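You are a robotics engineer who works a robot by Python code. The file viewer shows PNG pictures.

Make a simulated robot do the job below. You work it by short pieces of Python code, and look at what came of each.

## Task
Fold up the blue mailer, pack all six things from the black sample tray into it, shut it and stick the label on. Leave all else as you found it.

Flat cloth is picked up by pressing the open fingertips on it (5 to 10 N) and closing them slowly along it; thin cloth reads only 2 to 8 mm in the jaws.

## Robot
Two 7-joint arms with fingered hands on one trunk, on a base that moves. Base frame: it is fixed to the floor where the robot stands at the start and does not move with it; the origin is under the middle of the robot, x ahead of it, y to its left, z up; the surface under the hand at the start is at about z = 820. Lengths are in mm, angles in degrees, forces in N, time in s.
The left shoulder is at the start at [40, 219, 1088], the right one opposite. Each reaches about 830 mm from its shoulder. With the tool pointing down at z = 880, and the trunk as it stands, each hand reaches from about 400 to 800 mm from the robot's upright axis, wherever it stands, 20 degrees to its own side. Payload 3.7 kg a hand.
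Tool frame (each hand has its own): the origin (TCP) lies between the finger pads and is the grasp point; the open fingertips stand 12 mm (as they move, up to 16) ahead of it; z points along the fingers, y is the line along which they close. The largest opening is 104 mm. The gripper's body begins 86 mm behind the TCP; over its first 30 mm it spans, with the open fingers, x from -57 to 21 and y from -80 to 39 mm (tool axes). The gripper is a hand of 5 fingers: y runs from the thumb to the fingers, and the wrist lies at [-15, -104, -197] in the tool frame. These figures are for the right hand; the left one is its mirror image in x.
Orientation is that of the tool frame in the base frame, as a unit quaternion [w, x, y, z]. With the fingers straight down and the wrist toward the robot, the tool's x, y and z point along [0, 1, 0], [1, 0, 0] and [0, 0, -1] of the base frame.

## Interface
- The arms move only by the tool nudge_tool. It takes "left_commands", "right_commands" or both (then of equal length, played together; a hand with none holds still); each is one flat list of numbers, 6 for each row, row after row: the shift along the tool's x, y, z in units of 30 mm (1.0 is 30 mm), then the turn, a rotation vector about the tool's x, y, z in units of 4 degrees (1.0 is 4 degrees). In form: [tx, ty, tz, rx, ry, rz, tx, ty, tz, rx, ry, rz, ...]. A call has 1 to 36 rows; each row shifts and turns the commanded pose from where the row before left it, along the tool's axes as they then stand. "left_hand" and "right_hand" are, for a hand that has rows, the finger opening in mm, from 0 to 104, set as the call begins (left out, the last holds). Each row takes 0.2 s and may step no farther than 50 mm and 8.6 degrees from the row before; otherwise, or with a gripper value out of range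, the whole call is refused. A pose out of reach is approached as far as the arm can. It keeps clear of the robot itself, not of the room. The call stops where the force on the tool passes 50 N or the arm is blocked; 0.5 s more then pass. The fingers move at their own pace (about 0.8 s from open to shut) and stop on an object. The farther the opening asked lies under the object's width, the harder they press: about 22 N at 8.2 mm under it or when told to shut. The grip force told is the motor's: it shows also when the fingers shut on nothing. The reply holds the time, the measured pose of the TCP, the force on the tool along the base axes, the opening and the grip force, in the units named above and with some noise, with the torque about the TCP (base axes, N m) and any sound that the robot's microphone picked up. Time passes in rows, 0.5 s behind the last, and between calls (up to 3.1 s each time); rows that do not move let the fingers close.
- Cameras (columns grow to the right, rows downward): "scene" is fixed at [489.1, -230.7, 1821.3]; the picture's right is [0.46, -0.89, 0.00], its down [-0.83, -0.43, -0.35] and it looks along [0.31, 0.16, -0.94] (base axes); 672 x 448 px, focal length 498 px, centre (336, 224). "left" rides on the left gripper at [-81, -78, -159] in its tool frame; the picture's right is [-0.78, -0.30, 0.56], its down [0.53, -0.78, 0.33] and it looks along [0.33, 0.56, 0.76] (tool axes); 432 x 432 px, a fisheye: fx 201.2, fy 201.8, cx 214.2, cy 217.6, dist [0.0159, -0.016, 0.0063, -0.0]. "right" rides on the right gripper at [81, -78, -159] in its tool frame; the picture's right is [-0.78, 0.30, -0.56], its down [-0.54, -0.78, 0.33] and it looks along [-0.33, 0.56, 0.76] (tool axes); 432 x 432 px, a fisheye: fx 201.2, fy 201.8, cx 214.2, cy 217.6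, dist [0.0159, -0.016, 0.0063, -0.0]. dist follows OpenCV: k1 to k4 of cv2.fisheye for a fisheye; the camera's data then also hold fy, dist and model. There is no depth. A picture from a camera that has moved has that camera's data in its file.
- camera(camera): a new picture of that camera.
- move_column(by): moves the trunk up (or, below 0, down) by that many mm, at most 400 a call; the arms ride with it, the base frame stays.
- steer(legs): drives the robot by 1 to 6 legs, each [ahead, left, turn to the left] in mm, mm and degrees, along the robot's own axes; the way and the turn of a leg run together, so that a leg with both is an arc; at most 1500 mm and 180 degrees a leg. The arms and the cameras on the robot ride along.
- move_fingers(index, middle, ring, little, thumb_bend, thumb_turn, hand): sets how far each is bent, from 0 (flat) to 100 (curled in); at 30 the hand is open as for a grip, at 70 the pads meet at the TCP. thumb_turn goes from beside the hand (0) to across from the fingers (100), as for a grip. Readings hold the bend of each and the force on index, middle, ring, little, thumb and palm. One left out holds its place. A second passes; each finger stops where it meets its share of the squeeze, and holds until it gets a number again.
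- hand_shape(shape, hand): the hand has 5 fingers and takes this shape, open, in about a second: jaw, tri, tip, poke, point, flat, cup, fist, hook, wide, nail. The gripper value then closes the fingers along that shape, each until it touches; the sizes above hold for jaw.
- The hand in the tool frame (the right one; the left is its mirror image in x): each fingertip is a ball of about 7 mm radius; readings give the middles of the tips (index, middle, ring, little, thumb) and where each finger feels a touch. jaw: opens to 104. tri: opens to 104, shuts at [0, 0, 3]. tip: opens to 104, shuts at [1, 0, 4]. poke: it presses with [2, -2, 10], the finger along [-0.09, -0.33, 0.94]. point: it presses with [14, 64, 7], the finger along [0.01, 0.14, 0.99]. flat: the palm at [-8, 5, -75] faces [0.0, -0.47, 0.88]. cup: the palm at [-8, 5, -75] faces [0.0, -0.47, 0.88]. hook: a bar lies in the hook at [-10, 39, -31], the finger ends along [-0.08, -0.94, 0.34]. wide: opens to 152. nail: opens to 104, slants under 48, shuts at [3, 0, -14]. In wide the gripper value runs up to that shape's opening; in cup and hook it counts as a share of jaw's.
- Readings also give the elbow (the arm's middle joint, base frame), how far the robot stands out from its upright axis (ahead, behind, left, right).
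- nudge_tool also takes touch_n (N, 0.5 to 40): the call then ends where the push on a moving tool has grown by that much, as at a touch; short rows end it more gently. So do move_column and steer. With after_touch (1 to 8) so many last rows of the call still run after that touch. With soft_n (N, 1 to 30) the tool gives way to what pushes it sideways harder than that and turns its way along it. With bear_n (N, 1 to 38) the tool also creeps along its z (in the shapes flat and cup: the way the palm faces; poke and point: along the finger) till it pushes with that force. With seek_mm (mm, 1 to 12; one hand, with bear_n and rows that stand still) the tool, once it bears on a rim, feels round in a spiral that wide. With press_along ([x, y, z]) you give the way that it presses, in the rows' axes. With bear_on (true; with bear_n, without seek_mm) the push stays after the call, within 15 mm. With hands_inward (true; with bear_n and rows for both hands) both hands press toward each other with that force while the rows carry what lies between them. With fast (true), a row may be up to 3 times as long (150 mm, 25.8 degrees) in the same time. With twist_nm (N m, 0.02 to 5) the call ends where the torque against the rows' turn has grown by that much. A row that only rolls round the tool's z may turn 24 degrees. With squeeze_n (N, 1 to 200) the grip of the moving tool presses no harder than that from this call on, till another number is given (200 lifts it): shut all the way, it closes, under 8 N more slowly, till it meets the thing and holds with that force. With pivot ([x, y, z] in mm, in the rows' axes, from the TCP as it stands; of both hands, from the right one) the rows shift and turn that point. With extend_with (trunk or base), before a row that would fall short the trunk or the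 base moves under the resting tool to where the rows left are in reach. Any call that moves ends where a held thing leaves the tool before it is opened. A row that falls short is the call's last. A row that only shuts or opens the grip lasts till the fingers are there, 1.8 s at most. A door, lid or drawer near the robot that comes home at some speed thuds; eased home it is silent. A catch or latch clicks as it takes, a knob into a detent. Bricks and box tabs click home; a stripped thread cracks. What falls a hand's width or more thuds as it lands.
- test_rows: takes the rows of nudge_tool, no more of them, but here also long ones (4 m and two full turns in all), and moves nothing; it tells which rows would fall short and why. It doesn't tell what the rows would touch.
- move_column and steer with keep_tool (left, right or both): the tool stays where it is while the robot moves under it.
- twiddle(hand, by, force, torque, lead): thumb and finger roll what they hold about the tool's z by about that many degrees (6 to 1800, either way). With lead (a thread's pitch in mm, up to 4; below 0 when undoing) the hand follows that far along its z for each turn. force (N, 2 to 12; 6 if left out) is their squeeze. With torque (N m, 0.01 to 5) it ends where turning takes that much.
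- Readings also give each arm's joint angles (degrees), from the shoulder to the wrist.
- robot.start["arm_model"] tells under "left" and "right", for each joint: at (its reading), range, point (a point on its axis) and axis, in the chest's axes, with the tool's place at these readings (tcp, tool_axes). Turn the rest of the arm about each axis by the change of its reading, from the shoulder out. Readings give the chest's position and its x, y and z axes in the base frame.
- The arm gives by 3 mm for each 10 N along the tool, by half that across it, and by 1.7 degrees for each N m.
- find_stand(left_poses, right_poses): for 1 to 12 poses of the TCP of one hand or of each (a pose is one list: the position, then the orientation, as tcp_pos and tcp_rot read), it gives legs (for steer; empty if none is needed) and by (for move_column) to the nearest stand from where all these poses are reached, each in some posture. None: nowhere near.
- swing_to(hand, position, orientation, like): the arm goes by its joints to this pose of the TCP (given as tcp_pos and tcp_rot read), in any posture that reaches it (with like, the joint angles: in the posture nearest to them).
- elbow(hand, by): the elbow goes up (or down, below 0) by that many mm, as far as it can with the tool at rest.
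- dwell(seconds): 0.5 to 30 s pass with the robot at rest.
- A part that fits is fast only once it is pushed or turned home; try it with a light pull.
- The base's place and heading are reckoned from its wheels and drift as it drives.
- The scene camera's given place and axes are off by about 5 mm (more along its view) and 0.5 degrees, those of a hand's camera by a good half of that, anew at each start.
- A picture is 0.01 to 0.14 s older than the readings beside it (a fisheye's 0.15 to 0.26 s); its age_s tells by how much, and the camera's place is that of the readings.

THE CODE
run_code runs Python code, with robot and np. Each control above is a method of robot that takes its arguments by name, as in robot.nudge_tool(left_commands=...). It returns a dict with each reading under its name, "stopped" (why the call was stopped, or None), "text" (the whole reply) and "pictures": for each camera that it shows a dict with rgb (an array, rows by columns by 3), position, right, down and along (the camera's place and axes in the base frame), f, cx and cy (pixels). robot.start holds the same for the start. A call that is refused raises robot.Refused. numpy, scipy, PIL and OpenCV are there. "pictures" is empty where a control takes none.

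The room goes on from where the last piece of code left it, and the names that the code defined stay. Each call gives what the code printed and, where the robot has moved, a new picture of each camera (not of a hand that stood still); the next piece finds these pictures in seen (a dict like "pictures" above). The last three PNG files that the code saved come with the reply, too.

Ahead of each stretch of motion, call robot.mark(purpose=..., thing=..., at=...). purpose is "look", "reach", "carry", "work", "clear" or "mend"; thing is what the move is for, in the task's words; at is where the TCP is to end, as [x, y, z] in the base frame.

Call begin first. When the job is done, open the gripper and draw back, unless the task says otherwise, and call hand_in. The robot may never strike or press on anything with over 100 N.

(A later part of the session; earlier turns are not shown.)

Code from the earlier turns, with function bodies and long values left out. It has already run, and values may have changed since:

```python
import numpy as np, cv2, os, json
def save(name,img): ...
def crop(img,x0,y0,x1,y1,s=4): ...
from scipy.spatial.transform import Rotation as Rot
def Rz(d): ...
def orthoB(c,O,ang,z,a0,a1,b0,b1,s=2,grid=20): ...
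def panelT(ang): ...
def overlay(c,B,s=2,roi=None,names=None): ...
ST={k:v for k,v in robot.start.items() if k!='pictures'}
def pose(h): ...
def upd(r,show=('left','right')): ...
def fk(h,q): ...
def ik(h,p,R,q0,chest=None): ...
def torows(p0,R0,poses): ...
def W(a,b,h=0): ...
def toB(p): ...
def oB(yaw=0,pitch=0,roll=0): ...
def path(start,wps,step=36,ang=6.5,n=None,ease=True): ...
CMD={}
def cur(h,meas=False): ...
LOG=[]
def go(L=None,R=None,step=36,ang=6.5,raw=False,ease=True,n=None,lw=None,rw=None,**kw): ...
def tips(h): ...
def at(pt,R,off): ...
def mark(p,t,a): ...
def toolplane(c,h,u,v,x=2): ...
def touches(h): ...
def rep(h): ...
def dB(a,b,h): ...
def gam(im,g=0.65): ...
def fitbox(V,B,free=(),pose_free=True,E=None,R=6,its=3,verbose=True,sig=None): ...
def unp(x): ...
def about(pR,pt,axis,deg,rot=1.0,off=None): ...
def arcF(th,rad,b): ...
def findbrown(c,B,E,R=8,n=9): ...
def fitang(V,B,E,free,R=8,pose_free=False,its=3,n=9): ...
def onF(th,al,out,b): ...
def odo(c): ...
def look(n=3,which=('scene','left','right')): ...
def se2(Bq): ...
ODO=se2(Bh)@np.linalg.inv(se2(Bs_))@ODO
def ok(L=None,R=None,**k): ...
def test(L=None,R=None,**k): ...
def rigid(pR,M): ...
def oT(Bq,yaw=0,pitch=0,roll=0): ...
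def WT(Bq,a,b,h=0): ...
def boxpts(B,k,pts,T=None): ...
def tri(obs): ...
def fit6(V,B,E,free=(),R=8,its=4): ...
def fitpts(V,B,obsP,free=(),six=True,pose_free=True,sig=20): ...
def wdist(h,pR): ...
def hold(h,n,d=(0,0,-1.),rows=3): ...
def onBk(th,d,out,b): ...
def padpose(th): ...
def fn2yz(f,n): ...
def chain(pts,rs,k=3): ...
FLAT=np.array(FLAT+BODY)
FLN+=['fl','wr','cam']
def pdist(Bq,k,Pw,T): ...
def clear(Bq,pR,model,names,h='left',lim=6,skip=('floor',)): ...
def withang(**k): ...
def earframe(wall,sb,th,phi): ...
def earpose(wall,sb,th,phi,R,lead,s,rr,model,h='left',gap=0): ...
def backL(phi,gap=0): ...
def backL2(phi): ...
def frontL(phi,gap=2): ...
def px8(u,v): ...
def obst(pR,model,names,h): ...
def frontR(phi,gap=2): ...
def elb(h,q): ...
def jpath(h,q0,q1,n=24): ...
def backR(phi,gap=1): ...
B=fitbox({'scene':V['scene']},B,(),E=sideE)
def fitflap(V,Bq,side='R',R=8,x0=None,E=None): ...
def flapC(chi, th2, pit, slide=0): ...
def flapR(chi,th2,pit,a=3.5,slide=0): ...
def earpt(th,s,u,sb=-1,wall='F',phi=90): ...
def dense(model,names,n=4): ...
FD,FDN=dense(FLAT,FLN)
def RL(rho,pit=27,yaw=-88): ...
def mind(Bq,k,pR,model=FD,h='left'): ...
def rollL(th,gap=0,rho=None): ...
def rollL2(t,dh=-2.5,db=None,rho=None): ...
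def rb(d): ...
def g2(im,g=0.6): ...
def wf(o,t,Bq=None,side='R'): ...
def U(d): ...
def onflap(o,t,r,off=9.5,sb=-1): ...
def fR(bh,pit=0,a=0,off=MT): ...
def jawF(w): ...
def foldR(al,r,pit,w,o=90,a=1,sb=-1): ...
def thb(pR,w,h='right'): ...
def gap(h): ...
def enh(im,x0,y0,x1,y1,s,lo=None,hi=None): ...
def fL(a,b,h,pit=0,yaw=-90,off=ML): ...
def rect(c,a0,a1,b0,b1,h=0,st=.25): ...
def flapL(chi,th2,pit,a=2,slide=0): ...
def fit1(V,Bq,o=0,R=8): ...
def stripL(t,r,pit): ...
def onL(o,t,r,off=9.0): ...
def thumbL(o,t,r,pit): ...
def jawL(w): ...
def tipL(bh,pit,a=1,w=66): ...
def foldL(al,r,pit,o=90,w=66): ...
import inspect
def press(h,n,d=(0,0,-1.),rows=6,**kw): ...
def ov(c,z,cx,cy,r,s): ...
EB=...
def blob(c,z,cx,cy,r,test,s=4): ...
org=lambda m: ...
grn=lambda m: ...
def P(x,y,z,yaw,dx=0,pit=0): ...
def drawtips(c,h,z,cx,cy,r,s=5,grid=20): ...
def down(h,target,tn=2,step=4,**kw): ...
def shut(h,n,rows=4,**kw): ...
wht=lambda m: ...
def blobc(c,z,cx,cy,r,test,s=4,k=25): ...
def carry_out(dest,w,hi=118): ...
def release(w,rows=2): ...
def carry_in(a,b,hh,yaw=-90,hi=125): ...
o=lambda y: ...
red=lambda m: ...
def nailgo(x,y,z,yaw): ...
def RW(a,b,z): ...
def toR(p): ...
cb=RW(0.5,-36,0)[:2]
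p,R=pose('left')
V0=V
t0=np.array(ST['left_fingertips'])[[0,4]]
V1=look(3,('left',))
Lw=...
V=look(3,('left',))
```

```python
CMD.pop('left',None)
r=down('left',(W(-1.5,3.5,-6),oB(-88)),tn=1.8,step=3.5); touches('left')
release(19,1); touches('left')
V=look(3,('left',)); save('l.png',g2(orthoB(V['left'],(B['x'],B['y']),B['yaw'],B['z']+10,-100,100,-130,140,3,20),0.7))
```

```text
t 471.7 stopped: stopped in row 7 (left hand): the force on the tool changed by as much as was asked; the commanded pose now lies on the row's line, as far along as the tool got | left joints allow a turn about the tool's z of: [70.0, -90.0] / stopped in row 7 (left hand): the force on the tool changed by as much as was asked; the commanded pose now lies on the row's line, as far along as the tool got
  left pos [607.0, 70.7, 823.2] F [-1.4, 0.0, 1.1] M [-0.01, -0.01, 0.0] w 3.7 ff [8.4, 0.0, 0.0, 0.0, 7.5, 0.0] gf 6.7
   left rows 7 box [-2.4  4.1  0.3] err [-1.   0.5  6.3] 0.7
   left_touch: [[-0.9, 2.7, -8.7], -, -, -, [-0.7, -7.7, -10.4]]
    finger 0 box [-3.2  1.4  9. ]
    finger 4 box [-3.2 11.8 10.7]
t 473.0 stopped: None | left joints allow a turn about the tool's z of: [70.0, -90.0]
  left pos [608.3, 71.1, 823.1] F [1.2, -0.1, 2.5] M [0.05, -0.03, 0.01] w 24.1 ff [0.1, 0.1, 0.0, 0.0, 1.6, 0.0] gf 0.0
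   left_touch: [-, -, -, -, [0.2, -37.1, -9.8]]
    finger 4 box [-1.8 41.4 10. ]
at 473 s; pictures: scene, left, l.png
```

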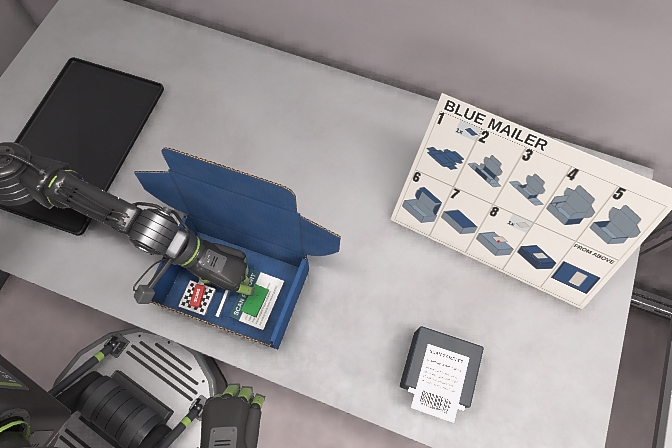

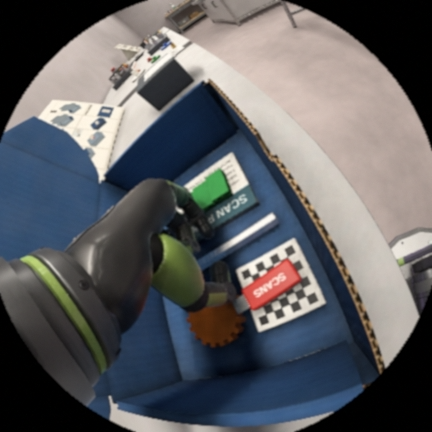

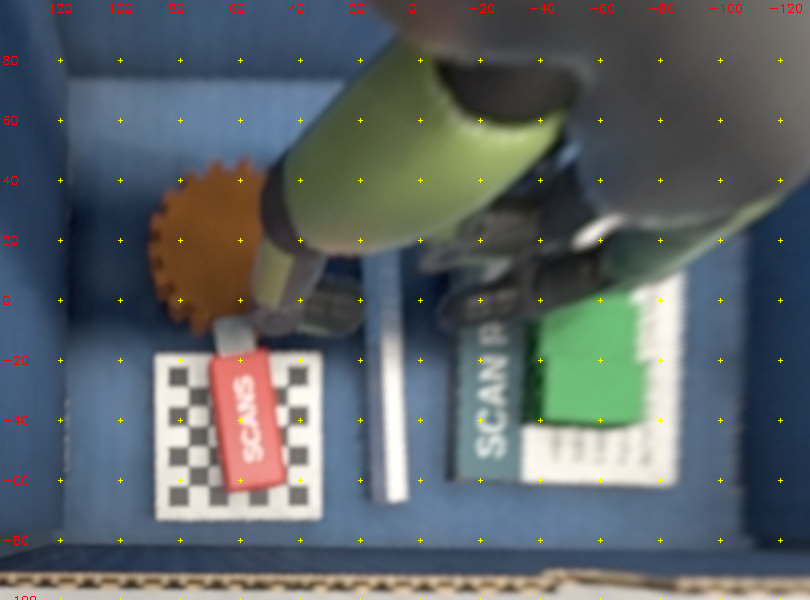

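```python
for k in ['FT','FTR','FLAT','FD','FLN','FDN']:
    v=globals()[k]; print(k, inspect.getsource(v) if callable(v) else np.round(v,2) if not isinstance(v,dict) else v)
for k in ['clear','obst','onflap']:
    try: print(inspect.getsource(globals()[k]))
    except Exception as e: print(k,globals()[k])
for r_ in LOG:
    for h in ('left','right'):
        if r_.get(h+'_shape')=='flat' and r_.get(h+'_touch'): print(r_['clock'],h,r_[h+'_fingertips'],r_[h+'_touch'],r_[h+'_finger forces'])
```

```text
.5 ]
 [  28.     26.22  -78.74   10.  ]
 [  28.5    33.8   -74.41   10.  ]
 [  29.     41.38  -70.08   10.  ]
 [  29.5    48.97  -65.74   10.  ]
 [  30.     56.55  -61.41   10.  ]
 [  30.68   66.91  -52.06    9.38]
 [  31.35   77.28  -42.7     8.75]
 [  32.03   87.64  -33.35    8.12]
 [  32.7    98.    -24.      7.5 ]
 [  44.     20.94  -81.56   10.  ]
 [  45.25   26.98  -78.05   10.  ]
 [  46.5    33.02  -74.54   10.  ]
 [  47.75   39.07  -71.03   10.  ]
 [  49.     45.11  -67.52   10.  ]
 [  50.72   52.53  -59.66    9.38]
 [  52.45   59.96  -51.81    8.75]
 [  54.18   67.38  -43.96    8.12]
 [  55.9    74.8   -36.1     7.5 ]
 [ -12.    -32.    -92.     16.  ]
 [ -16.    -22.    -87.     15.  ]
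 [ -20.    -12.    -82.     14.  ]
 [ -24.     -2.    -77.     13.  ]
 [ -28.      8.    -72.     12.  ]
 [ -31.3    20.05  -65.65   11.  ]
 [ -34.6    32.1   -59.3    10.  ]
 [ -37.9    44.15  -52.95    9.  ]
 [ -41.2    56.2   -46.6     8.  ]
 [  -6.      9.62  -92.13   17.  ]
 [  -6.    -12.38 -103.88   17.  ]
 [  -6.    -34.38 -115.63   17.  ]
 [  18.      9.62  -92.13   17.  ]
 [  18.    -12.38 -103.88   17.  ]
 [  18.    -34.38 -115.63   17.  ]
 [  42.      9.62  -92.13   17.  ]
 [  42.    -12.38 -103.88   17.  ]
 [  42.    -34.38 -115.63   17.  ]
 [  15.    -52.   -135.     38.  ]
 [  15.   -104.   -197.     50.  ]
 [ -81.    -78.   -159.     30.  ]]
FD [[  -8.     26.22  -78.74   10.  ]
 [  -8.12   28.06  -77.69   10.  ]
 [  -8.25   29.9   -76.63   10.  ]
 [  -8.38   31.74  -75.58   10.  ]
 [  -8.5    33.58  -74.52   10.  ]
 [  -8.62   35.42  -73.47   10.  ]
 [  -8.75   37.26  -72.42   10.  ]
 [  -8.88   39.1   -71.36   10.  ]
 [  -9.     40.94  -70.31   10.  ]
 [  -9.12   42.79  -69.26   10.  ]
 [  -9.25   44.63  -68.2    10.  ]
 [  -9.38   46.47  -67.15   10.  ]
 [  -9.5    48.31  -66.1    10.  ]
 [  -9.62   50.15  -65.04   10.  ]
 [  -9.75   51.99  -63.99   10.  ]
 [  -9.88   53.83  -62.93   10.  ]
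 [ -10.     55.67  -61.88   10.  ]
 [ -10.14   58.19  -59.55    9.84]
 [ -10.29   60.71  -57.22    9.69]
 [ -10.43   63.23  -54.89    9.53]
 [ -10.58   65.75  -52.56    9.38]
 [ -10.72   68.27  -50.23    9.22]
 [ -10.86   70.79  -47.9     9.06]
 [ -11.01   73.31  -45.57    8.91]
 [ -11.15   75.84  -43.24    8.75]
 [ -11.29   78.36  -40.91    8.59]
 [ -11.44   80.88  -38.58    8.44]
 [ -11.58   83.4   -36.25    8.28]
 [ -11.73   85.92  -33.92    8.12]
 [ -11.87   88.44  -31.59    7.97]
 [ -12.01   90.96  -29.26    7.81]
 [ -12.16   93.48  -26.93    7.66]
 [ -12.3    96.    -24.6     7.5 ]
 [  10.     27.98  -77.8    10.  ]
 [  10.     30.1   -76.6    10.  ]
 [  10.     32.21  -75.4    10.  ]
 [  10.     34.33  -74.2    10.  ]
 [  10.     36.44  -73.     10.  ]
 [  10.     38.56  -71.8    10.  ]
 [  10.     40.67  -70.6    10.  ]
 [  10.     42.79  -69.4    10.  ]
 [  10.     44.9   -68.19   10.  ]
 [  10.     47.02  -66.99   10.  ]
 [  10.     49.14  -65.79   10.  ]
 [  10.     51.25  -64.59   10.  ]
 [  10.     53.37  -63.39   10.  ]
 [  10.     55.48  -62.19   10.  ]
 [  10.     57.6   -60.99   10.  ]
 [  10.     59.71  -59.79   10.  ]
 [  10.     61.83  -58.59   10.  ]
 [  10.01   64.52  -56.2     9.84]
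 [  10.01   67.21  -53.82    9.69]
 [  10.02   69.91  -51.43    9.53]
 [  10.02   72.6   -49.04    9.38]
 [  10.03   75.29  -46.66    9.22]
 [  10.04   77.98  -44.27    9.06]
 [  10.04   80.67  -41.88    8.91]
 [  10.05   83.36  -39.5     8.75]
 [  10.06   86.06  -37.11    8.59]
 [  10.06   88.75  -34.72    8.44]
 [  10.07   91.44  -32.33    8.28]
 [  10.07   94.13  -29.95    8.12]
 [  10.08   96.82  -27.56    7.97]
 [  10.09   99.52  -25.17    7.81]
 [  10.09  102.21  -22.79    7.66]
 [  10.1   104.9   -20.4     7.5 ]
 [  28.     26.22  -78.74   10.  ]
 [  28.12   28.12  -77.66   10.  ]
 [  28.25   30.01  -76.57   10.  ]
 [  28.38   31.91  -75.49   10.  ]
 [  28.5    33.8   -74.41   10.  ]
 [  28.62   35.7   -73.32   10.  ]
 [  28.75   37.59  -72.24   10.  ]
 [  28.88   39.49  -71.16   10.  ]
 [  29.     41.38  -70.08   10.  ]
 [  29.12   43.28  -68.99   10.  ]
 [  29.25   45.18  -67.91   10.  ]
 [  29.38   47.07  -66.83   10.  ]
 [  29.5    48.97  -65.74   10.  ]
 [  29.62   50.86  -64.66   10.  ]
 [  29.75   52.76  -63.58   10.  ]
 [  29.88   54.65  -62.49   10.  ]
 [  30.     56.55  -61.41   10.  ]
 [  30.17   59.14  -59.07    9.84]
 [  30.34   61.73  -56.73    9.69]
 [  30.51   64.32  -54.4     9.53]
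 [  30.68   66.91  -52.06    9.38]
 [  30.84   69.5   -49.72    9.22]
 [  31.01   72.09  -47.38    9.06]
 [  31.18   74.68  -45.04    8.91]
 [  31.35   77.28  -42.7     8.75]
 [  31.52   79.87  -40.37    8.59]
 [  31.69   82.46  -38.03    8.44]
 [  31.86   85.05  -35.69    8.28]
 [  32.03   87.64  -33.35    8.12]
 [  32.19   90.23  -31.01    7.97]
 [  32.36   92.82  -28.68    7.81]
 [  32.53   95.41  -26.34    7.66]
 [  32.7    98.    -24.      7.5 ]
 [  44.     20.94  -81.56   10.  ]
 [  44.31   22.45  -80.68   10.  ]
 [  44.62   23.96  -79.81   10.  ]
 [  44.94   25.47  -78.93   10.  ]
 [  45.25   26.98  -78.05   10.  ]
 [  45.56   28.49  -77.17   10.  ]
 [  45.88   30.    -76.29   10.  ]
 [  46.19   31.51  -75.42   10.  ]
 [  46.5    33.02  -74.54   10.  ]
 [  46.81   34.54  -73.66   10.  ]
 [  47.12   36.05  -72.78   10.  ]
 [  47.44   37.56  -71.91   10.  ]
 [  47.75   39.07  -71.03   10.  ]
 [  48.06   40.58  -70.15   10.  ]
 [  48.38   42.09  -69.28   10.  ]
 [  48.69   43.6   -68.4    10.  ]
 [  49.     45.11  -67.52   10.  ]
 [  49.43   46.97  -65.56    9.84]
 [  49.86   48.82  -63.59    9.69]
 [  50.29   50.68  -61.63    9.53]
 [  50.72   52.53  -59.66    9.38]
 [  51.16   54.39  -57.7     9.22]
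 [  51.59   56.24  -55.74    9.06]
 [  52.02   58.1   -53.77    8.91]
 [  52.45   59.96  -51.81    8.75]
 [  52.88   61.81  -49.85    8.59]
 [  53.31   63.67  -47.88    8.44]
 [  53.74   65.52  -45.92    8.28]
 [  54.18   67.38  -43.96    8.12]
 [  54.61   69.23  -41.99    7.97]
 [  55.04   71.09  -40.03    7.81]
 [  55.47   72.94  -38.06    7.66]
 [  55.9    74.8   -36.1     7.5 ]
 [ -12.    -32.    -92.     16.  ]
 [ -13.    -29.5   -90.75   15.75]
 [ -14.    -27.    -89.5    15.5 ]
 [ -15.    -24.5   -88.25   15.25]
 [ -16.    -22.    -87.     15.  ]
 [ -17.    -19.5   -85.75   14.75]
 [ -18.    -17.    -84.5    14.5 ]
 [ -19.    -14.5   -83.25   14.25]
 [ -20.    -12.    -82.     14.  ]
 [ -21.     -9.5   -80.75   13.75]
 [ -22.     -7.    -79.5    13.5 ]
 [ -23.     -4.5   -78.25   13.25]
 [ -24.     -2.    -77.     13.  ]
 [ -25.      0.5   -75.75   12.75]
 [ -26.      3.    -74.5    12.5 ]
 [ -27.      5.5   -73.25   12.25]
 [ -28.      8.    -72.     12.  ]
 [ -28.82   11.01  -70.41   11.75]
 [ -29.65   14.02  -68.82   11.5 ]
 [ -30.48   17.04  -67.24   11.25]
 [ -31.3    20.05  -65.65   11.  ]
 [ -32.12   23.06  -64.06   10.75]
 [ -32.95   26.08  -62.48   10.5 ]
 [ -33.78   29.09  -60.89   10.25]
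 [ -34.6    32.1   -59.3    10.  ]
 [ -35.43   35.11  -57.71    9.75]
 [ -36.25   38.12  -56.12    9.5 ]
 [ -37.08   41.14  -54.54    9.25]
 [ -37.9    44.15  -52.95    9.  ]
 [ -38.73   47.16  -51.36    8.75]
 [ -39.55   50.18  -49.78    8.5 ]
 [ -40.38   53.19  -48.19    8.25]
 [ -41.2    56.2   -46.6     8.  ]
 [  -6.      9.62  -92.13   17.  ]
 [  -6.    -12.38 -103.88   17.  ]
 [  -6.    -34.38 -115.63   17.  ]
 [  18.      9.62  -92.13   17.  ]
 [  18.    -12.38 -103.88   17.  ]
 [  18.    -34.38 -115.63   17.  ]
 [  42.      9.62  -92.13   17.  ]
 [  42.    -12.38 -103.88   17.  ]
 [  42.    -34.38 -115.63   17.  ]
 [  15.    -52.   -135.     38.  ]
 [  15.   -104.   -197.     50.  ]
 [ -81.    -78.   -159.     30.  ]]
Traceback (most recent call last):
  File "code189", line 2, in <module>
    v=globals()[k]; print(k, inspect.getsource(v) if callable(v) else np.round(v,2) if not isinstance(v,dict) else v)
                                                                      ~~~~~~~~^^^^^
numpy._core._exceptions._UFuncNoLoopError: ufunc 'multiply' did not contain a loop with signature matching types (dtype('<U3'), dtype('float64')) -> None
at 473 s; pictures: none, as the robot has not moved
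```

```python
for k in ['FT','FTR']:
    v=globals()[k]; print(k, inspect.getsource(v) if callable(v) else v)
print(len(FLAT),len(FD),FLN[:50:4])
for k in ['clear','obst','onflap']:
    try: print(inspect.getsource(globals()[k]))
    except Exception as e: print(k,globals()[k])
n=0
for r_ in LOG:
    for h in ('left','right'):
        if r_.get(h+'_shape')=='flat' and r_.get(h+'_touch') and n<14: n+=1; print(r_['clock'],h,r_[h+'_touch'],r_[h+'_finger forces'])
for r_ in LOG:
    if r_.get('right_shape')=='flat': print(r_['right_fingertips'],r_['right_bend']); break
```

```text
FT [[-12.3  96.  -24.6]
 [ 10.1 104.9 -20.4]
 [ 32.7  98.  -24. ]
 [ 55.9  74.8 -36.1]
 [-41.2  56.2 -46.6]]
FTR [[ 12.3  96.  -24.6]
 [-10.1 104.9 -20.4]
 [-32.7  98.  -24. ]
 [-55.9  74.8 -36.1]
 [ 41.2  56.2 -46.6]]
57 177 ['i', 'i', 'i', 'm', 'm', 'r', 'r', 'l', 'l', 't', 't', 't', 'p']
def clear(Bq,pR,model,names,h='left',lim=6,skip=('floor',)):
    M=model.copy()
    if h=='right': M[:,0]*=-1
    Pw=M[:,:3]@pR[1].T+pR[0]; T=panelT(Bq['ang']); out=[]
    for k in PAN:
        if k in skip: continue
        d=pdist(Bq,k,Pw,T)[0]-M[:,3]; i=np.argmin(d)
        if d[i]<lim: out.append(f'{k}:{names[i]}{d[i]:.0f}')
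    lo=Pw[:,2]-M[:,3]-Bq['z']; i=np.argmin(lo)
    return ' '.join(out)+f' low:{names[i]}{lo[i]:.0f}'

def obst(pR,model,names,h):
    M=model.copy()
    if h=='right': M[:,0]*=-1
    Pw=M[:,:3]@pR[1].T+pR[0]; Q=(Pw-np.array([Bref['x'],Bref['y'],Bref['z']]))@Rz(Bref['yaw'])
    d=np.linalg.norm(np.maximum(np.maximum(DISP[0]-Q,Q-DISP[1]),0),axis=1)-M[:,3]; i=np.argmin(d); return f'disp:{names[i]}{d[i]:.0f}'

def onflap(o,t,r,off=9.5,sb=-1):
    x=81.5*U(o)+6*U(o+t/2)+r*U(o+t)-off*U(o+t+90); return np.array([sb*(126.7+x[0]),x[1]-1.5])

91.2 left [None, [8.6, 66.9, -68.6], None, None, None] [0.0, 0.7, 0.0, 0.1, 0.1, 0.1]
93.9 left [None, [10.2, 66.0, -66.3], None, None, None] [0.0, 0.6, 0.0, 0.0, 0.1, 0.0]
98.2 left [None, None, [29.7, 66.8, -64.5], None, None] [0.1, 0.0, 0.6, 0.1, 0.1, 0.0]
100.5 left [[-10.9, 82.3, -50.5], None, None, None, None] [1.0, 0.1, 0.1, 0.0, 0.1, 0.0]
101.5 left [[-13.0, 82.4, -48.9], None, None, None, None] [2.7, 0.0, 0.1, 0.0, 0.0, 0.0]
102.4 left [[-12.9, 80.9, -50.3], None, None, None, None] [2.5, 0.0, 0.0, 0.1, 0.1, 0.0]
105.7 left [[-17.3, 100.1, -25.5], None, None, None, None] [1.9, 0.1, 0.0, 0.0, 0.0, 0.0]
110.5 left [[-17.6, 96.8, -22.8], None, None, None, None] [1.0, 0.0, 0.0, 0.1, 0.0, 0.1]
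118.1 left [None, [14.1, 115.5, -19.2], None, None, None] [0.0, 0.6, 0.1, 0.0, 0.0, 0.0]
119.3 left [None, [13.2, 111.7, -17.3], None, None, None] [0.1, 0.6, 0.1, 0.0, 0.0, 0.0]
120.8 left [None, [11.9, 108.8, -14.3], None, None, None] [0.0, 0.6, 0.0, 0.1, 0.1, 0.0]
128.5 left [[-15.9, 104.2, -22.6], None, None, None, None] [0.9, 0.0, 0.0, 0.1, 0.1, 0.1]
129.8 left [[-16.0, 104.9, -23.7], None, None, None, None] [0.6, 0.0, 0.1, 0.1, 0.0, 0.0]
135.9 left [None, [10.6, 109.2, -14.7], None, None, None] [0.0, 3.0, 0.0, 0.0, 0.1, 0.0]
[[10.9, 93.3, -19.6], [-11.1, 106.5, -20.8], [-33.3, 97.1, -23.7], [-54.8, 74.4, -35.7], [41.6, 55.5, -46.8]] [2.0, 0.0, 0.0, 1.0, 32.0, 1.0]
at 473 s; pictures: none, as the robot has not moved
```

```python
def oF(h,yaw,down,roll=0):
    # finger direction by yaw (box) and dip; roll 0 = palm down, 90 = palm inward
    y,d=np.radians([yaw,down]); f=np.array([np.cos(y)*np.cos(d),np.sin(y)*np.cos(d),-np.sin(d)]); n=np.array([-np.cos(y)*np.sin(d),-np.sin(y)*np.sin(d),-np.cos(d)])
    n=Rot.from_rotvec(f*np.radians(roll*(1 if h=='right' else -1))).apply(n)
    Y=.748*f-.664*n; Z=.664*f+.748*n; Y/=np.linalg.norm(Y); Z/=np.linalg.norm(Z)
    return Rz(B['yaw'])@np.c_[np.cross(Y,Z),Y,Z]
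MT={'left':np.array([10.5,105.7,-20.6]),'right':np.array([-10.5,105.7,-20.6])}
def FP(h,a,b,hh,yaw,down,roll=0): return at(W(a,b,hh),oF(h,yaw,down,roll),MT[h])
HG=np.array([87.5,80.])
def lidpt(th,r,d=0,off=0):
    # th: lid angle above the closed position; d: depth on the inner side
    t=np.radians(th); return HG+r*np.array([-np.cos(t),np.sin(t)])+d*np.array([-np.sin(t),-np.cos(t)])
def tuckpt(th,t,r,off=0):
    u=np.radians(180-th+t); return lidpt(th,162.5)+r*np.array([np.cos(u),np.sin(u)])+off*np.array([np.sin(u),-np.cos(u)])
def Bst(th,wing=None,tuck=None):
    Bq=dict(B); Bq['ang']=dict(B['ang']); Bq['ang']['lid']=180-th-Bq['ang']['back']
    if wing is not None: Bq['ang']['wingL']=Bq['ang']['wingR']=wing
    if tuck is not None: Bq['ang']['tuck']=tuck
    return Bq
SP=W(-460,-15); CH=(np.array([SP[0]+1.8,SP[1],1089.5]),Rz(B['yaw']))
Q={'left':np.array([59.6,37.3,-61.9,112.3,84.5,-74.6,-24.6]),'right':np.array(ST['right_joint angles'])}
def chk(h,pR,Bq,tag='',ch=None):
    ch=ch or CH; q,e,ea=ik(h,pR[0],pR[1],Q[h],ch); Q[h]=q; el=toB(ch[0]+ch[1]@fk(h,q)[2][3])
    print(tag,h,np.round(q).astype(int).tolist(),f'e{e:.0f}/{ea:.0f}','elb',np.round(el).astype(int).tolist(),'|',clear(Bq,pR,FD,FDN,h,lim=8))
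print(np.round(oF('right',0,0,90)@[0,-.664,.748],2),np.round(oF('left',0,0,90)@[0,-.664,.748],2))
chk('left',FP('left',40,85,197,-60,0),Bst(96),'pre')
chk('left',FP('left',76,40,199,-50,0),Bst(96,tuck=115),'support')
for t in (-25,0,30,60,90,115):
    p=tuckpt(96,t,50,9); chk('right',FP('right',p[0],-25,p[1],20,52),Bst(96,tuck=max(t,1)),f'tuck{t}')
def wingpose(h,th,w,yaw,down,r=110,dtip=45):
    s=1 if h=='left' else -1; R=oF(h,-s*yaw,down,90); wr=np.radians(w)
    dd=dtip*np.sin(wr)-9*np.cos(wr); bb=116.4+dtip*np.cos(wr)+9*np.sin(wr); p=lidpt(th,r,dd)
    return at(W(p[0],s*bb,p[1]),R,MT[h])
for h in ('left','right'):
    s=1 if h=='left' else -1
    chk(h,FP(h,122,s*190,178,-s*27,20,90),Bst(96,tuck=57),'clap0')
    for th,w,yw,dn in [(96,65,30,20),(96,92,35,22),(70,92,45,25),(40,92,55,30)]: chk(h,wingpose(h,th,w,yw,dn),Bst(th,w,57),f'clap{th}/{w}')
chk('left',FP('left',98,70,52,-95,35,90),Bst(42,90,57),'stop')
for th,t in [(42,57),(36,85),(31,106),(22,104)]:
    p=tuckpt(th,t,40,9); chk('right',FP('right',p[0],20,p[1],50,45),Bst(th,90,t),f'in{th}/{t}')
```

```text
[-0.15  0.99 -0.  ] [ 0.15 -0.99 -0.  ]
pre left [21, 57, -18, 116, 107, -39, -42] e0/0 elb [-338, 465, 107] |  low:wr140
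support left [24, 42, -20, 121, 69, -42, -12] e0/0 elb [-304, 410, 56] | lid:l3 tuck:m7 low:wr142
tuck-25 right [119, 23, -89, 85, 97, -85, 44] e0/0 elb [-158, -338, 413] | tuck:m-10 low:m272
tuck0 right [121, 24, -88, 88, 99, -86, 47] e0/0 elb [-164, -344, 420] | tuck:m-9 low:m283
tuck30 right [122, 25, -87, 94, 100, -87, 51] e0/0 elb [-171, -353, 424] | tuck:m-8 low:m283
tuck60 right [122, 27, -87, 100, 100, -86, 55] e0/0 elb [-175, -363, 423] | tuck:i-5 low:m271
tuck90 right [121, 29, -88, 106, 98, -84, 59] e0/0 elb [-174, -370, 416] | tuck:m1 low:m248
tuck115 right [119, 29, -89, 109, 96, -83, 61] e0/0 elb [-171, -373, 407] | tuck:m2 low:m226
clap0 left [27, 34, 0, 124, 63, -72, 88] e0/0 elb [-284, 383, 43] | wingL:i2 low:l139
clap96/65 left [26, 34, -1, 137, 62, -77, 98] e0/0 elb [-286, 380, 40] | wingL:i-5 low:l155
clap96/92 left [29, 34, -2, 136, 67, -79, 97] e0/0 elb [-274, 381, 48] | wingL:i-2 low:l157
clap70/92 left [21, 37, 7, 137, 82, -82, 87] e0/0 elb [-310, 394, 39] | wingL:i-3 low:l133
clap40/92 left [13, 37, 10, 134, 91, -87, 74] e0/0 elb [-345, 399, 29] | wingL:i-5 low:l86
clap0 right [78, 71, -76, 126, 56, -28, 128] e0/0 elb [-298, -527, 246] | wingR:i0 low:l139
clap96/65 right [78, 70, -72, 138, 49, -36, 139] e0/0 elb [-297, -527, 246] | wingR:i-5 low:l155
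clap96/92 right [81, 69, -74, 137, 60, -35, 131] e0/0 elb [-290, -524, 252] | wingR:i-2 low:l157
clap70/92 right [78, 78, -74, 139, 86, -29, 102] e0/0 elb [-335, -541, 255] | wingR:i-3 low:l133
clap40/92 right [72, 81, -75, 136, 108, -32, 71] e0/0 elb [-353, -545, 250] | wingR:i-5 low:l86
stop left [54, 21, -18, 62, 90, -113, 20] e0/0 elb [-167, 314, 111] | back:i-4 earBL:l-1 outL:l1 inL:l6 lid:i-4 wingL:m3 low:l26
in42/57 right [108, 41, -81, 136, 89, -72, 51] e0/0 elb [-180, -427, 347] | tuck:m1 low:m179
in36/85 right [103, 41, -85, 139, 81, -70, 53] e0/0 elb [-175, -427, 328] | tuck:r-5 low:m144
in31/106 right [100, 41, -88, 139, 75, -68, 54] e0/0 elb [-172, -428, 312] | lid:l5 tuck:r-9 low:m120
in22/104 right [97, 41, -90, 141, 69, -68, 56] e0/0 elb [-169, -427, 297] | lid:l2 tuck:l-9 low:m95
at 473 s; pictures: none, as the robot has not moved
```

```python
pre=FP('left',35,95,200,-62,0); print(np.round(toB(pre[0])))
p,R=pose('left'); q=toB(p); CMD.pop('left',None)
Lw=[(p+[0,0,25],R),(W(q[0]-3,q[1]+8,70),oB(-88,4)),(W(-3,70,108),oB(-78,20)),pre]
SP=W(-500,-15); CH=(np.array([SP[0]+1.8,SP[1],1089.5]),Rz(B['yaw']))
x0,y0,h0=ST['robot x, y, heading']
for f in (0,.33,.66,1):
    Q['left']=np.array(ST['left_joint angles']) if f==0 else Q['left']
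    chk('left',pre,Bst(96),f'drive{f}',(np.array([x0+(SP[0]-x0)*f+1.8,y0+(SP[1]-y0)*f,1089.5]),Rz(h0+(B['yaw']-h0)*f)))
turn=B['yaw']-h0; leg=Rz(-(h0+turn/2))@np.array([SP[0]-x0,SP[1]-y0,0]); print(leg,turn)
if ok(L=Lw):
    mark('clear','mailer',pre[0])
    r=go(L=Lw); print(r['left_elbow'],r['left_joint angles'])
```

```text
[ -5. 148. 114.]
drive0 left [34, 27, -54, 139, 12, -58, 35] e0/0 elb [-68, 585, 34] |  low:wr143
drive0.33 left [37, 51, -50, 137, 33, -35, 31] e0/0 elb [-153, 613, 106] |  low:wr143
drive0.66 left [35, 61, -41, 126, 84, -23, -15] e0/0 elb [-267, 568, 142] |  low:wr143
drive1 left [30, 54, -23, 105, 114, -45, -49] e0/0 elb [-347, 455, 109] |  low:wr143
[-103.28 -326.95    0.  ] 14.0
10 rows: every row is in reach
t 476.1 stopped: None | left joints allow a turn about the tool's z of: [170.0, -70.0]
  left pos [582.1, 212.4, 937.6] F [-0.7, -0.4, 0.0] M [0.0, 0.0, 0.01] w 18.5 ff [0.0, 0.0, 0.0, 0.0, 0.0, 0.0] gf 0.1
   left rows 10 box [ -6.1 147.9 114.7] err [-1.1 -0.   0.3] 0.5
[503.8, 667.9, 926.0] [51.7, 35.2, -70.5, 140.0, 5.7, -56.2, 56.1]
at 476 s; pictures: scene, left
```

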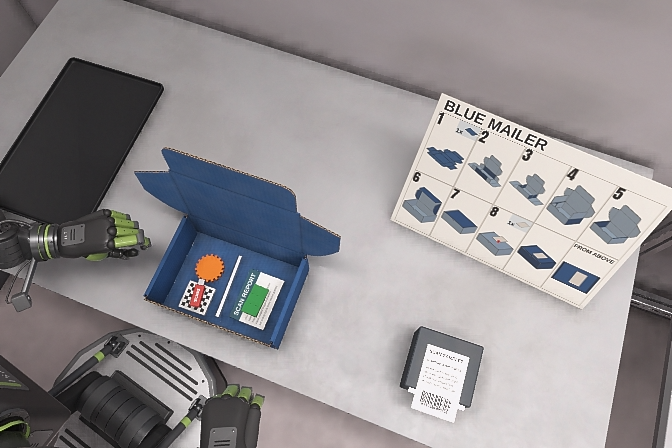

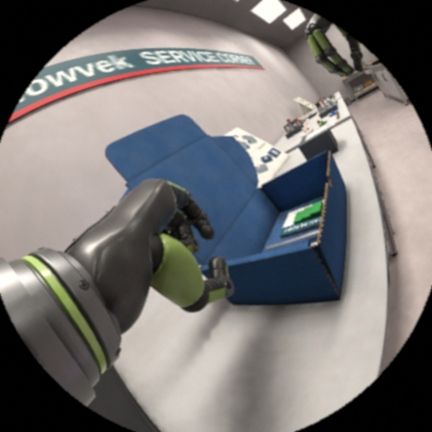

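```python
mark('reach','lid of the mailer',pose('left')[0])
r=robot.steer(legs=[[-103,-327,14.0]],keep_tool='left'); upd(r); LOG.append(r); CMD.clear(); print(r['robot x, y, heading'],r['left_elbow'],r['left_joint angles'])
Vl0=look(6)
Bs=fitbox({'scene':Vl0['scene']},B,free=('front','back','lid','wingL','wingR','tuck'),E=EB,R=4)
for k in ('left','right'): fitbox({k:Vl0[k]},Bs,E=EB,R=5)
save('l.png',overlay(Vl0['left'],B,3,(90,100,370,320))); save('r.png',overlay(Vl0['right'],B,4,(80,10,300,200)))
```

```text
t 483.4 stopped: None | 
  left pos [577.9, 209.9, 936.6] F [-0.2, 0.1, -0.1] M [-0.01, 0.01, 0.0] w 18.5 ff [0.1, 0.1, 0.0, 0.0, 0.1, 0.0] gf 0.2
  right pos [417.2, -358.6, 1008.0] F [-0.4, 0.4, -0.1] M [-0.01, 0.03, 0.04] w 6.9 ff [0.1, 0.0, 0.0, 0.0, 0.0, 0.0] gf 0.2
[115.5, -26.6, 9.1] [217.7, 490.0, 1140.8] [115.6, 63.4, -137.2, 105.8, 31.7, 27.6, 54.8]
{'scene': 45} cost 1.4 [606.84  66.48   7.75  90.59  84.53  -0.83   7.02   3.95   1.94]
{'left': 29} cost 6.5 [604.56  61.42   8.75]
{'right': 37} cost 1.6 [603.83  57.62   7.99]
at 483 s; pictures: scene, right, left, l.png, r.png
```

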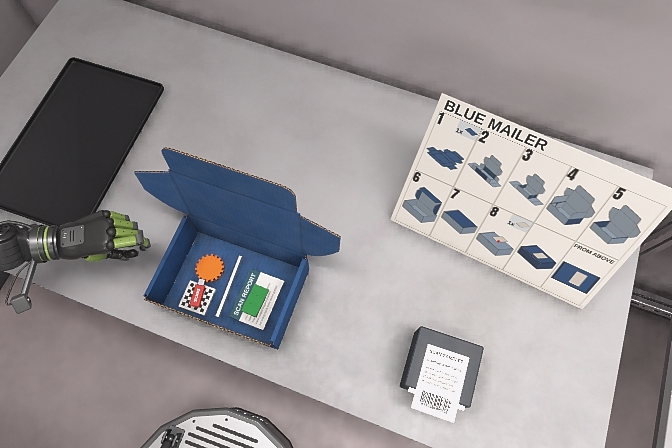

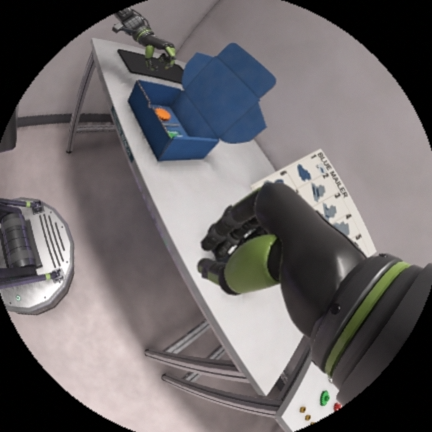

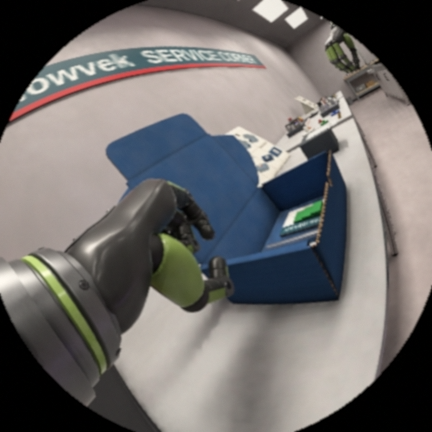

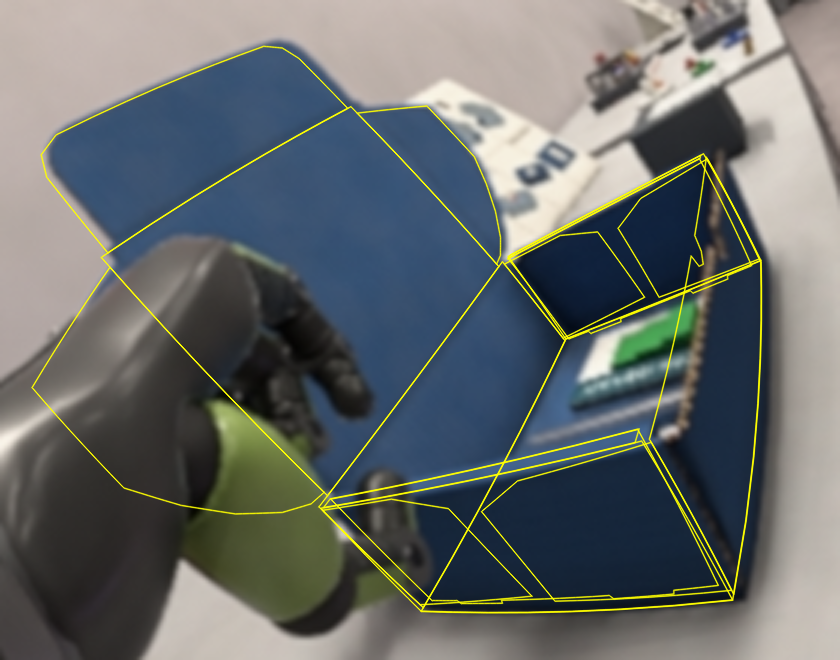

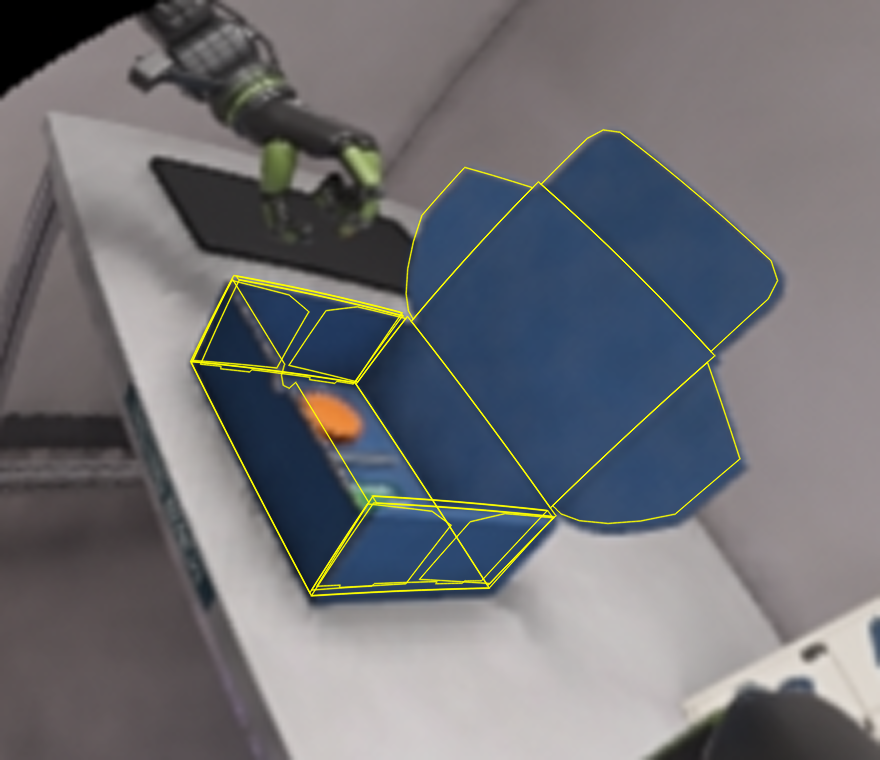

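```python
def retie(Bscene,Bnew):
    global ODO
    M=np.eye(4); M[:3,:3]=Rz(Bnew['yaw']-Bscene['yaw']); M[:3,3]=np.array([Bnew['x'],Bnew['y'],0])-M[:3,:3]@np.array([Bscene['x'],Bscene['y'],0]); ODO=M@ODO; return M
B.update(x=604.3,y=59.5,yaw=8.2); retie(Bs,B); B['ang']=dict(Bs['ang']); B['ang']['front']=86
Vl0['scene']=look(8,('scene',))['scene']
Bf=fitbox(Vl0,B,free=('front','back','lid','wingL','wingR','tuck'),E=EB,R=3); B['ang']=dict(Bf['ang'])
print(np.round(toB(boxpts(B,'lid',[(167.5,0),(333,0)])[0]),1),np.round(toB(boxpts(B,'lid',[(333,0)])[0]),1),np.round(toB(boxpts(B,'tuck',[(409,0)])[0]),1),np.round(toB(boxpts(B,'front',[(-166.3,50)])[0]),1))
CH=(np.array(ST['chest position']),np.array(ST['chest axes']).T)
sup=FP('left',76,40,199,-50,0)
p=tuckpt(96,-38,50,9); r0=FP('right',p[0],-25,p[1]+3,20,52); rA=FP('right',70,-70,365,24,42); rB=FP('right',125,-32,335,20,50)
print(np.round(p),np.round(toB(r0[0])))
test(L=[sup]); test(R=[rA,rB,r0])
test(L=[sup,FP('left',50,120,195,-45,8,40),FP('left',80,205,182,-28,18,85),FP('left',122,196,178,-22,20,90)])
```

```text
{'scene': 41, 'left': 28, 'right': 37} cost 8.4 [604.7   60.64   8.25  86.    84.79  -1.84   7.32   0.96   4.1 ]
[91.1  0.  80.4] [111.1   0.  241.7] [114.9   0.  316.3] [-89.3  49.1  79.4]
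[146. 271.] [ 41. -52. 273.]
4 rows: every row is in reach
16 rows: every row is in reach
20 rows: every row is in reach
at 483 s; pictures: scene
```

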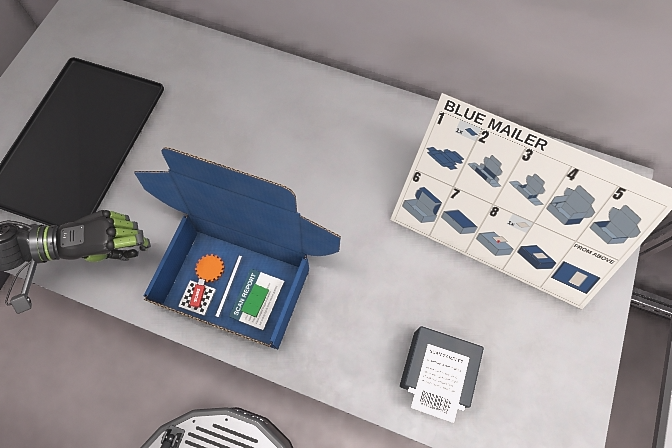

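```python
HG=np.array([91,80.4]); B['ang']['front']=86
sup=FP('left',83,40,197,-50,0); chk('left',sup,Bst(97,tuck=115),'sup')
p=tuckpt(97,-36,52,9); r0=FP('right',p[0],-25,p[1]+4,20,52); rA=FP('right',60,-80,362,24,42); rB=FP('right',128,-34,338,20,50)
Q['right']=np.array(ST['right_joint angles'])
for q in path(pose('right'),[rA,rB,r0])[8:]: print(clear(Bst(97),q,FD,FDN,'right',lim=15),end=' ; ')
mark('reach','tuck flap of the mailer',r0[0])
for h in ('left','right'):
    r=robot.hand_shape(shape='flat',hand=h); upd(r,(h,)); LOG.append(r)
CMD.clear()
if ok(L=[sup],R=[rA,rB,r0]):
    r=go(L=[sup],R=[rA,rB,r0]); touches('left'); touches('right'); print(ST['left_fingertips'],ST['right_fingertips'],ST['left_joint angles'])
V=look(3); Bf=fitbox(V,B,free=('lid','tuck'),E=EB,R=3)
```

```text
sup left [34, 40, -28, 110, 75, -40, -18] e0/0 elb [-314, 401, 70] | lid:l-1 low:wr140
 low:m346 ;  low:m353 ;  low:m355 ;  low:m349 ;  low:m338 ; tuck:i14 low:m324 ; tuck:i-5 low:m287 ; tuck:i-9 low:m270 ; t 484.3 stopped: None | 
  left pos [576.7, 210.5, 936.1] F [-0.4, 0.4, 0.1] M [-0.02, 0.02, 0.0] w 95.9 ff [0.0, 0.0, 0.0, 0.0, 0.1, 0.0] gf 0.0
t 485.2 stopped: None | 
  right pos [416.3, -357.7, 1008.5] F [-1.0, -0.6, -0.4] M [0.02, 0.0, 0.04] w 0.0 ff [0.1, 0.1, 0.1, 0.1, 0.1, 0.1] gf 0.1
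16 rows: every row is in reach
t 488.9 stopped: None | left joints allow a turn about the tool's z of: [290.0, -160.0] / right joints allow a turn about the tool's z of: [80.0, -70.0]
  left pos [627.0, 149.7, 935.8] F [-2.7, -0.5, 0.1] M [-0.02, -0.27, 0.07] w 0.0 ff [0.0, 0.1, 0.1, 2.4, 0.1, 0.0] gf 0.1
  right pos [660.9, 16.8, 1099.8] F [1.9, 0.0, 5.6] M [0.21, -0.22, -0.08] w 0.0 ff [5.5, 0.0, 0.0, 0.0, 0.7, 0.0] gf 0.0
   left rows 16 box [ 35.3  86.  112.9] err [2.  3.  1.5] 0.5
   right rows 16 box [ 49.9 -50.3 276.9] err [1.6 1.9 0.5] 0.6
   left_touch: [-, -, -, [57.6, 82.0, -35.4], -]
    finger 3 box [103.   94.  194.4]
   right_touch: [[13.0, 56.5, -51.5], -, -, -, [37.0, 62.4, -48.1]]
    finger 0 box [106.4 -16.4 317.9]
    finger 4 box [103.2   7.9 313.5]
[[-11.4, 96.9, -25.5], [10.9, 106.7, -20.1], [32.2, 97.1, -24.0], [52.7, 74.5, -36.3], [-40.3, 56.3, -46.3]] [[12.6, 98.7, -26.4], [-11.0, 105.7, -18.5], [-31.8, 97.8, -24.2], [-55.4, 76.3, -35.0], [40.0, 55.7, -46.7]] [84.2, 58.8, -96.9, 110.1, 38.4, -1.6, 44.4]
{'scene': 14, 'left': 23, 'right': 27} cost 7.3 [608.47  62.54   7.84   1.23   2.5 ]
at 489 s; pictures: scene, right, left
```

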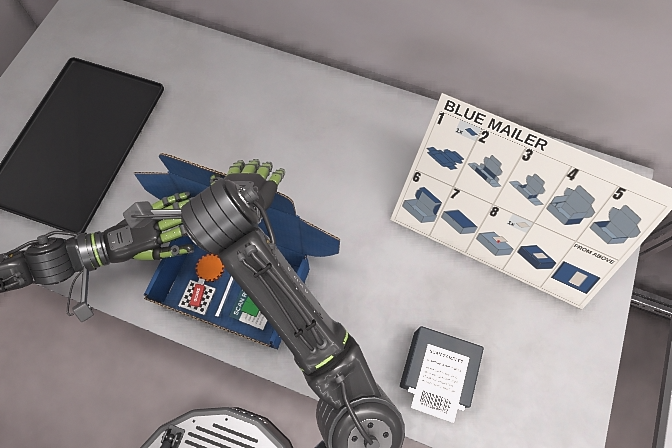

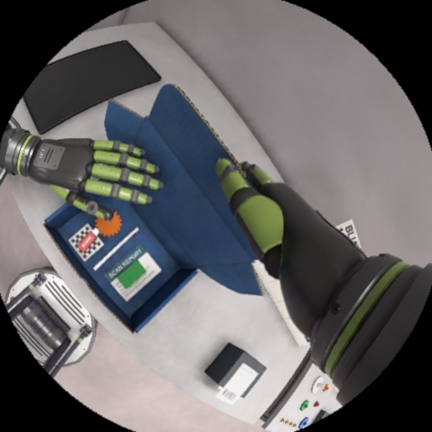

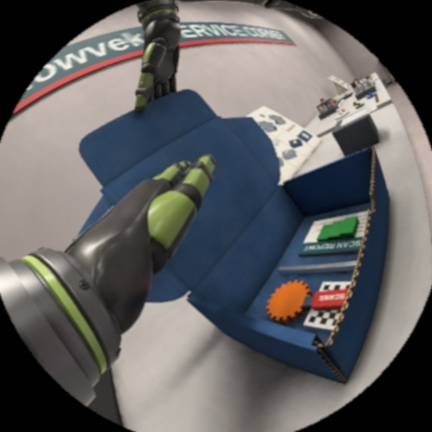

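```python
B.update(x=Bf['x'],y=Bf['y'],yaw=Bf['yaw']); B['ang']['lid']=Bf['ang']['lid']
print([np.round(toB(t),1).tolist() for t in tips('right')], np.round(toB(tips('left')[3]),1))
def mind(Bq,pR,h,k,M=None):
    M=(FD if M is None else M).copy()
    if h=='right': M[:,0]*=-1
    Pw=M[:,:3]@pR[1].T+pR[0]; d=pdist(Bq,k,Pw,panelT(Bq['ang']))[0]-M[:,3]; i=np.argmin(d); return d[i],FDN[i],np.round(toB(Pw[i]))
def tuckpose(th,t,rho,yaw,dn,b=-25):
    Bq=Bst(th,tuck=t)
    for off in np.arange(50,0,-0.5):
        p=tuckpt(th,t,rho,off); q=FP('right',p[0],b,p[1],yaw,dn)
        if mind(Bq,q,'right','tuck')[0]<0: return q,off
arc=[]
for t,rho,dn in [(3,56,52),(15,54,52),(30,52,52),(45,51,52),(60,51,52),(75,51,52),(90,51,52),(103,51,52),(114,51,52)]:
    q,off=tuckpose(94.5,t,rho,16,dn); arc.append(q); print(t,off,np.round(toB(q[0]+q[1]@MT['right'])),mind(Bst(94.5,tuck=t),q,'right','tuck'),clear(Bst(94.5,tuck=t),q,FD[FDN=='t'] if isinstance(FDN,np.ndarray) else FD[[n=='t' for n in FDN]],['t']*40,'right',lim=30))
print(clear(Bst(94.5,tuck=116),pose('left'),FD,FDN,'left',lim=25))
test(R=arc,step=12)
```

```text
[[137.0, -5.8, 285.9], [150.3, -26.1, 276.8], [151.0, -48.0, 283.8], [141.0, -76.7, 298.1], [91.2, 6.6, 313.3]] [ 90.2  93.8 190. ]
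3 36.0 [141. -25. 297.] (np.float64(-0.30059871516514214), 'i', array([113., -10., 322.])) tuck:t17 low:t324
15 29.0 [122. -25. 301.] (np.float64(-0.09395001361834332), 'i', array([ 98.,  -9., 320.])) tuck:t23 low:t327
30 21.5 [101. -25. 299.] (np.float64(-0.0918947141639368), 'i', array([ 78.,  -8., 315.])) tuck:t28 low:t325
45 15.5 [ 82. -25. 291.] (np.float64(-0.16902517347725876), 'i', array([ 68.,  -6., 297.]))  low:t318
60 11.5 [ 68. -25. 281.] (np.float64(-0.03706717074530985), 'i', array([ 53.,  -6., 286.]))  low:t307
75 8.0 [ 58. -25. 267.] (np.float64(-0.014859092468627821), 'm', array([ 57., -25., 267.]))  low:t293
90 7.5 [ 53. -25. 254.] (np.float64(-0.18097066202797585), 'm', array([ 53., -25., 254.]))  low:t280
103 7.0 [ 52. -25. 242.] (np.float64(-0.4636436678214686), 'm', array([ 51., -25., 242.]))  low:t268
114 7.0 [ 53. -25. 232.] (np.float64(-0.3409290729643324), 'm', array([ 52., -25., 232.]))  low:t258
lid:l-2 wingL:l11 tuck:m6 low:wr140
14 rows: every row is in reach
at 489 s; pictures: scene
```

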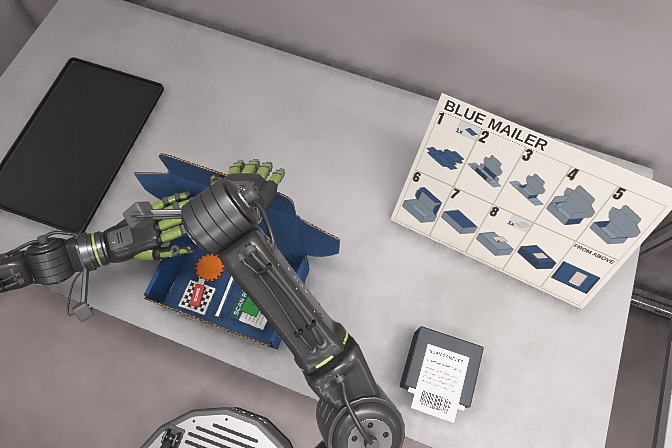

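```python
CMD.pop('right',None)
wp=[(arc[0][0]+[0,0,3.],arc[0][1])]+arc[1:7]
mark('work','tuck flap of the mailer',arc[-1][0])
r=go(R=wp,step=12); touches('right'); touches('left'); print(r['left_wrist_force'])
V=look(3); EB2=EB+[('tuck',(409,85),(409,30)),('tuck',(409,-30),(409,-85))]
Bq=Bst(94.5,tuck=90); Bf=fitbox(V,Bq,free=('lid','tuck'),E=EB2,R=6)
save('r.png',overlay(V['right'],Bf,3,(20,60,320,360))); save('l.png',overlay(V['left'],Bf,2))
```

```text
t 492.0 stopped: None | right joints allow a turn about the tool's z of: [100.0, -120.0]
  right pos [564.1, 9.8, 1075.0] F [2.8, 0.3, 3.4] M [0.16, -0.22, -0.07] w 0.0 ff [3.4, 0.0, 0.0, 0.0, 0.0, 0.0] gf 0.1
   right rows 13 box [-51.1 -46.2 252.1] err [ 2.  -1.3 -0.6] 0.2
   right_touch: [[14.3, 94.1, -21.9], -, -, -, -]
    finger 0 box [ 37.7  -6.  256.7]
   left_touch: [-, [13.6, 114.3, -17.9], [38.3, 103.9, -22.0], -, -]
    finger 1 box [ 88.9  36.2 199.9]
    finger 2 box [101.   60.1 196. ]
[-1.3, 0.5, -1.7]
{'scene': 12, 'left': 0, 'right': 1} cost 6.7 [591.85  74.03  -2.01  -0.43  68.65]
at 492 s; pictures: scene, right, r.png, l.png
```

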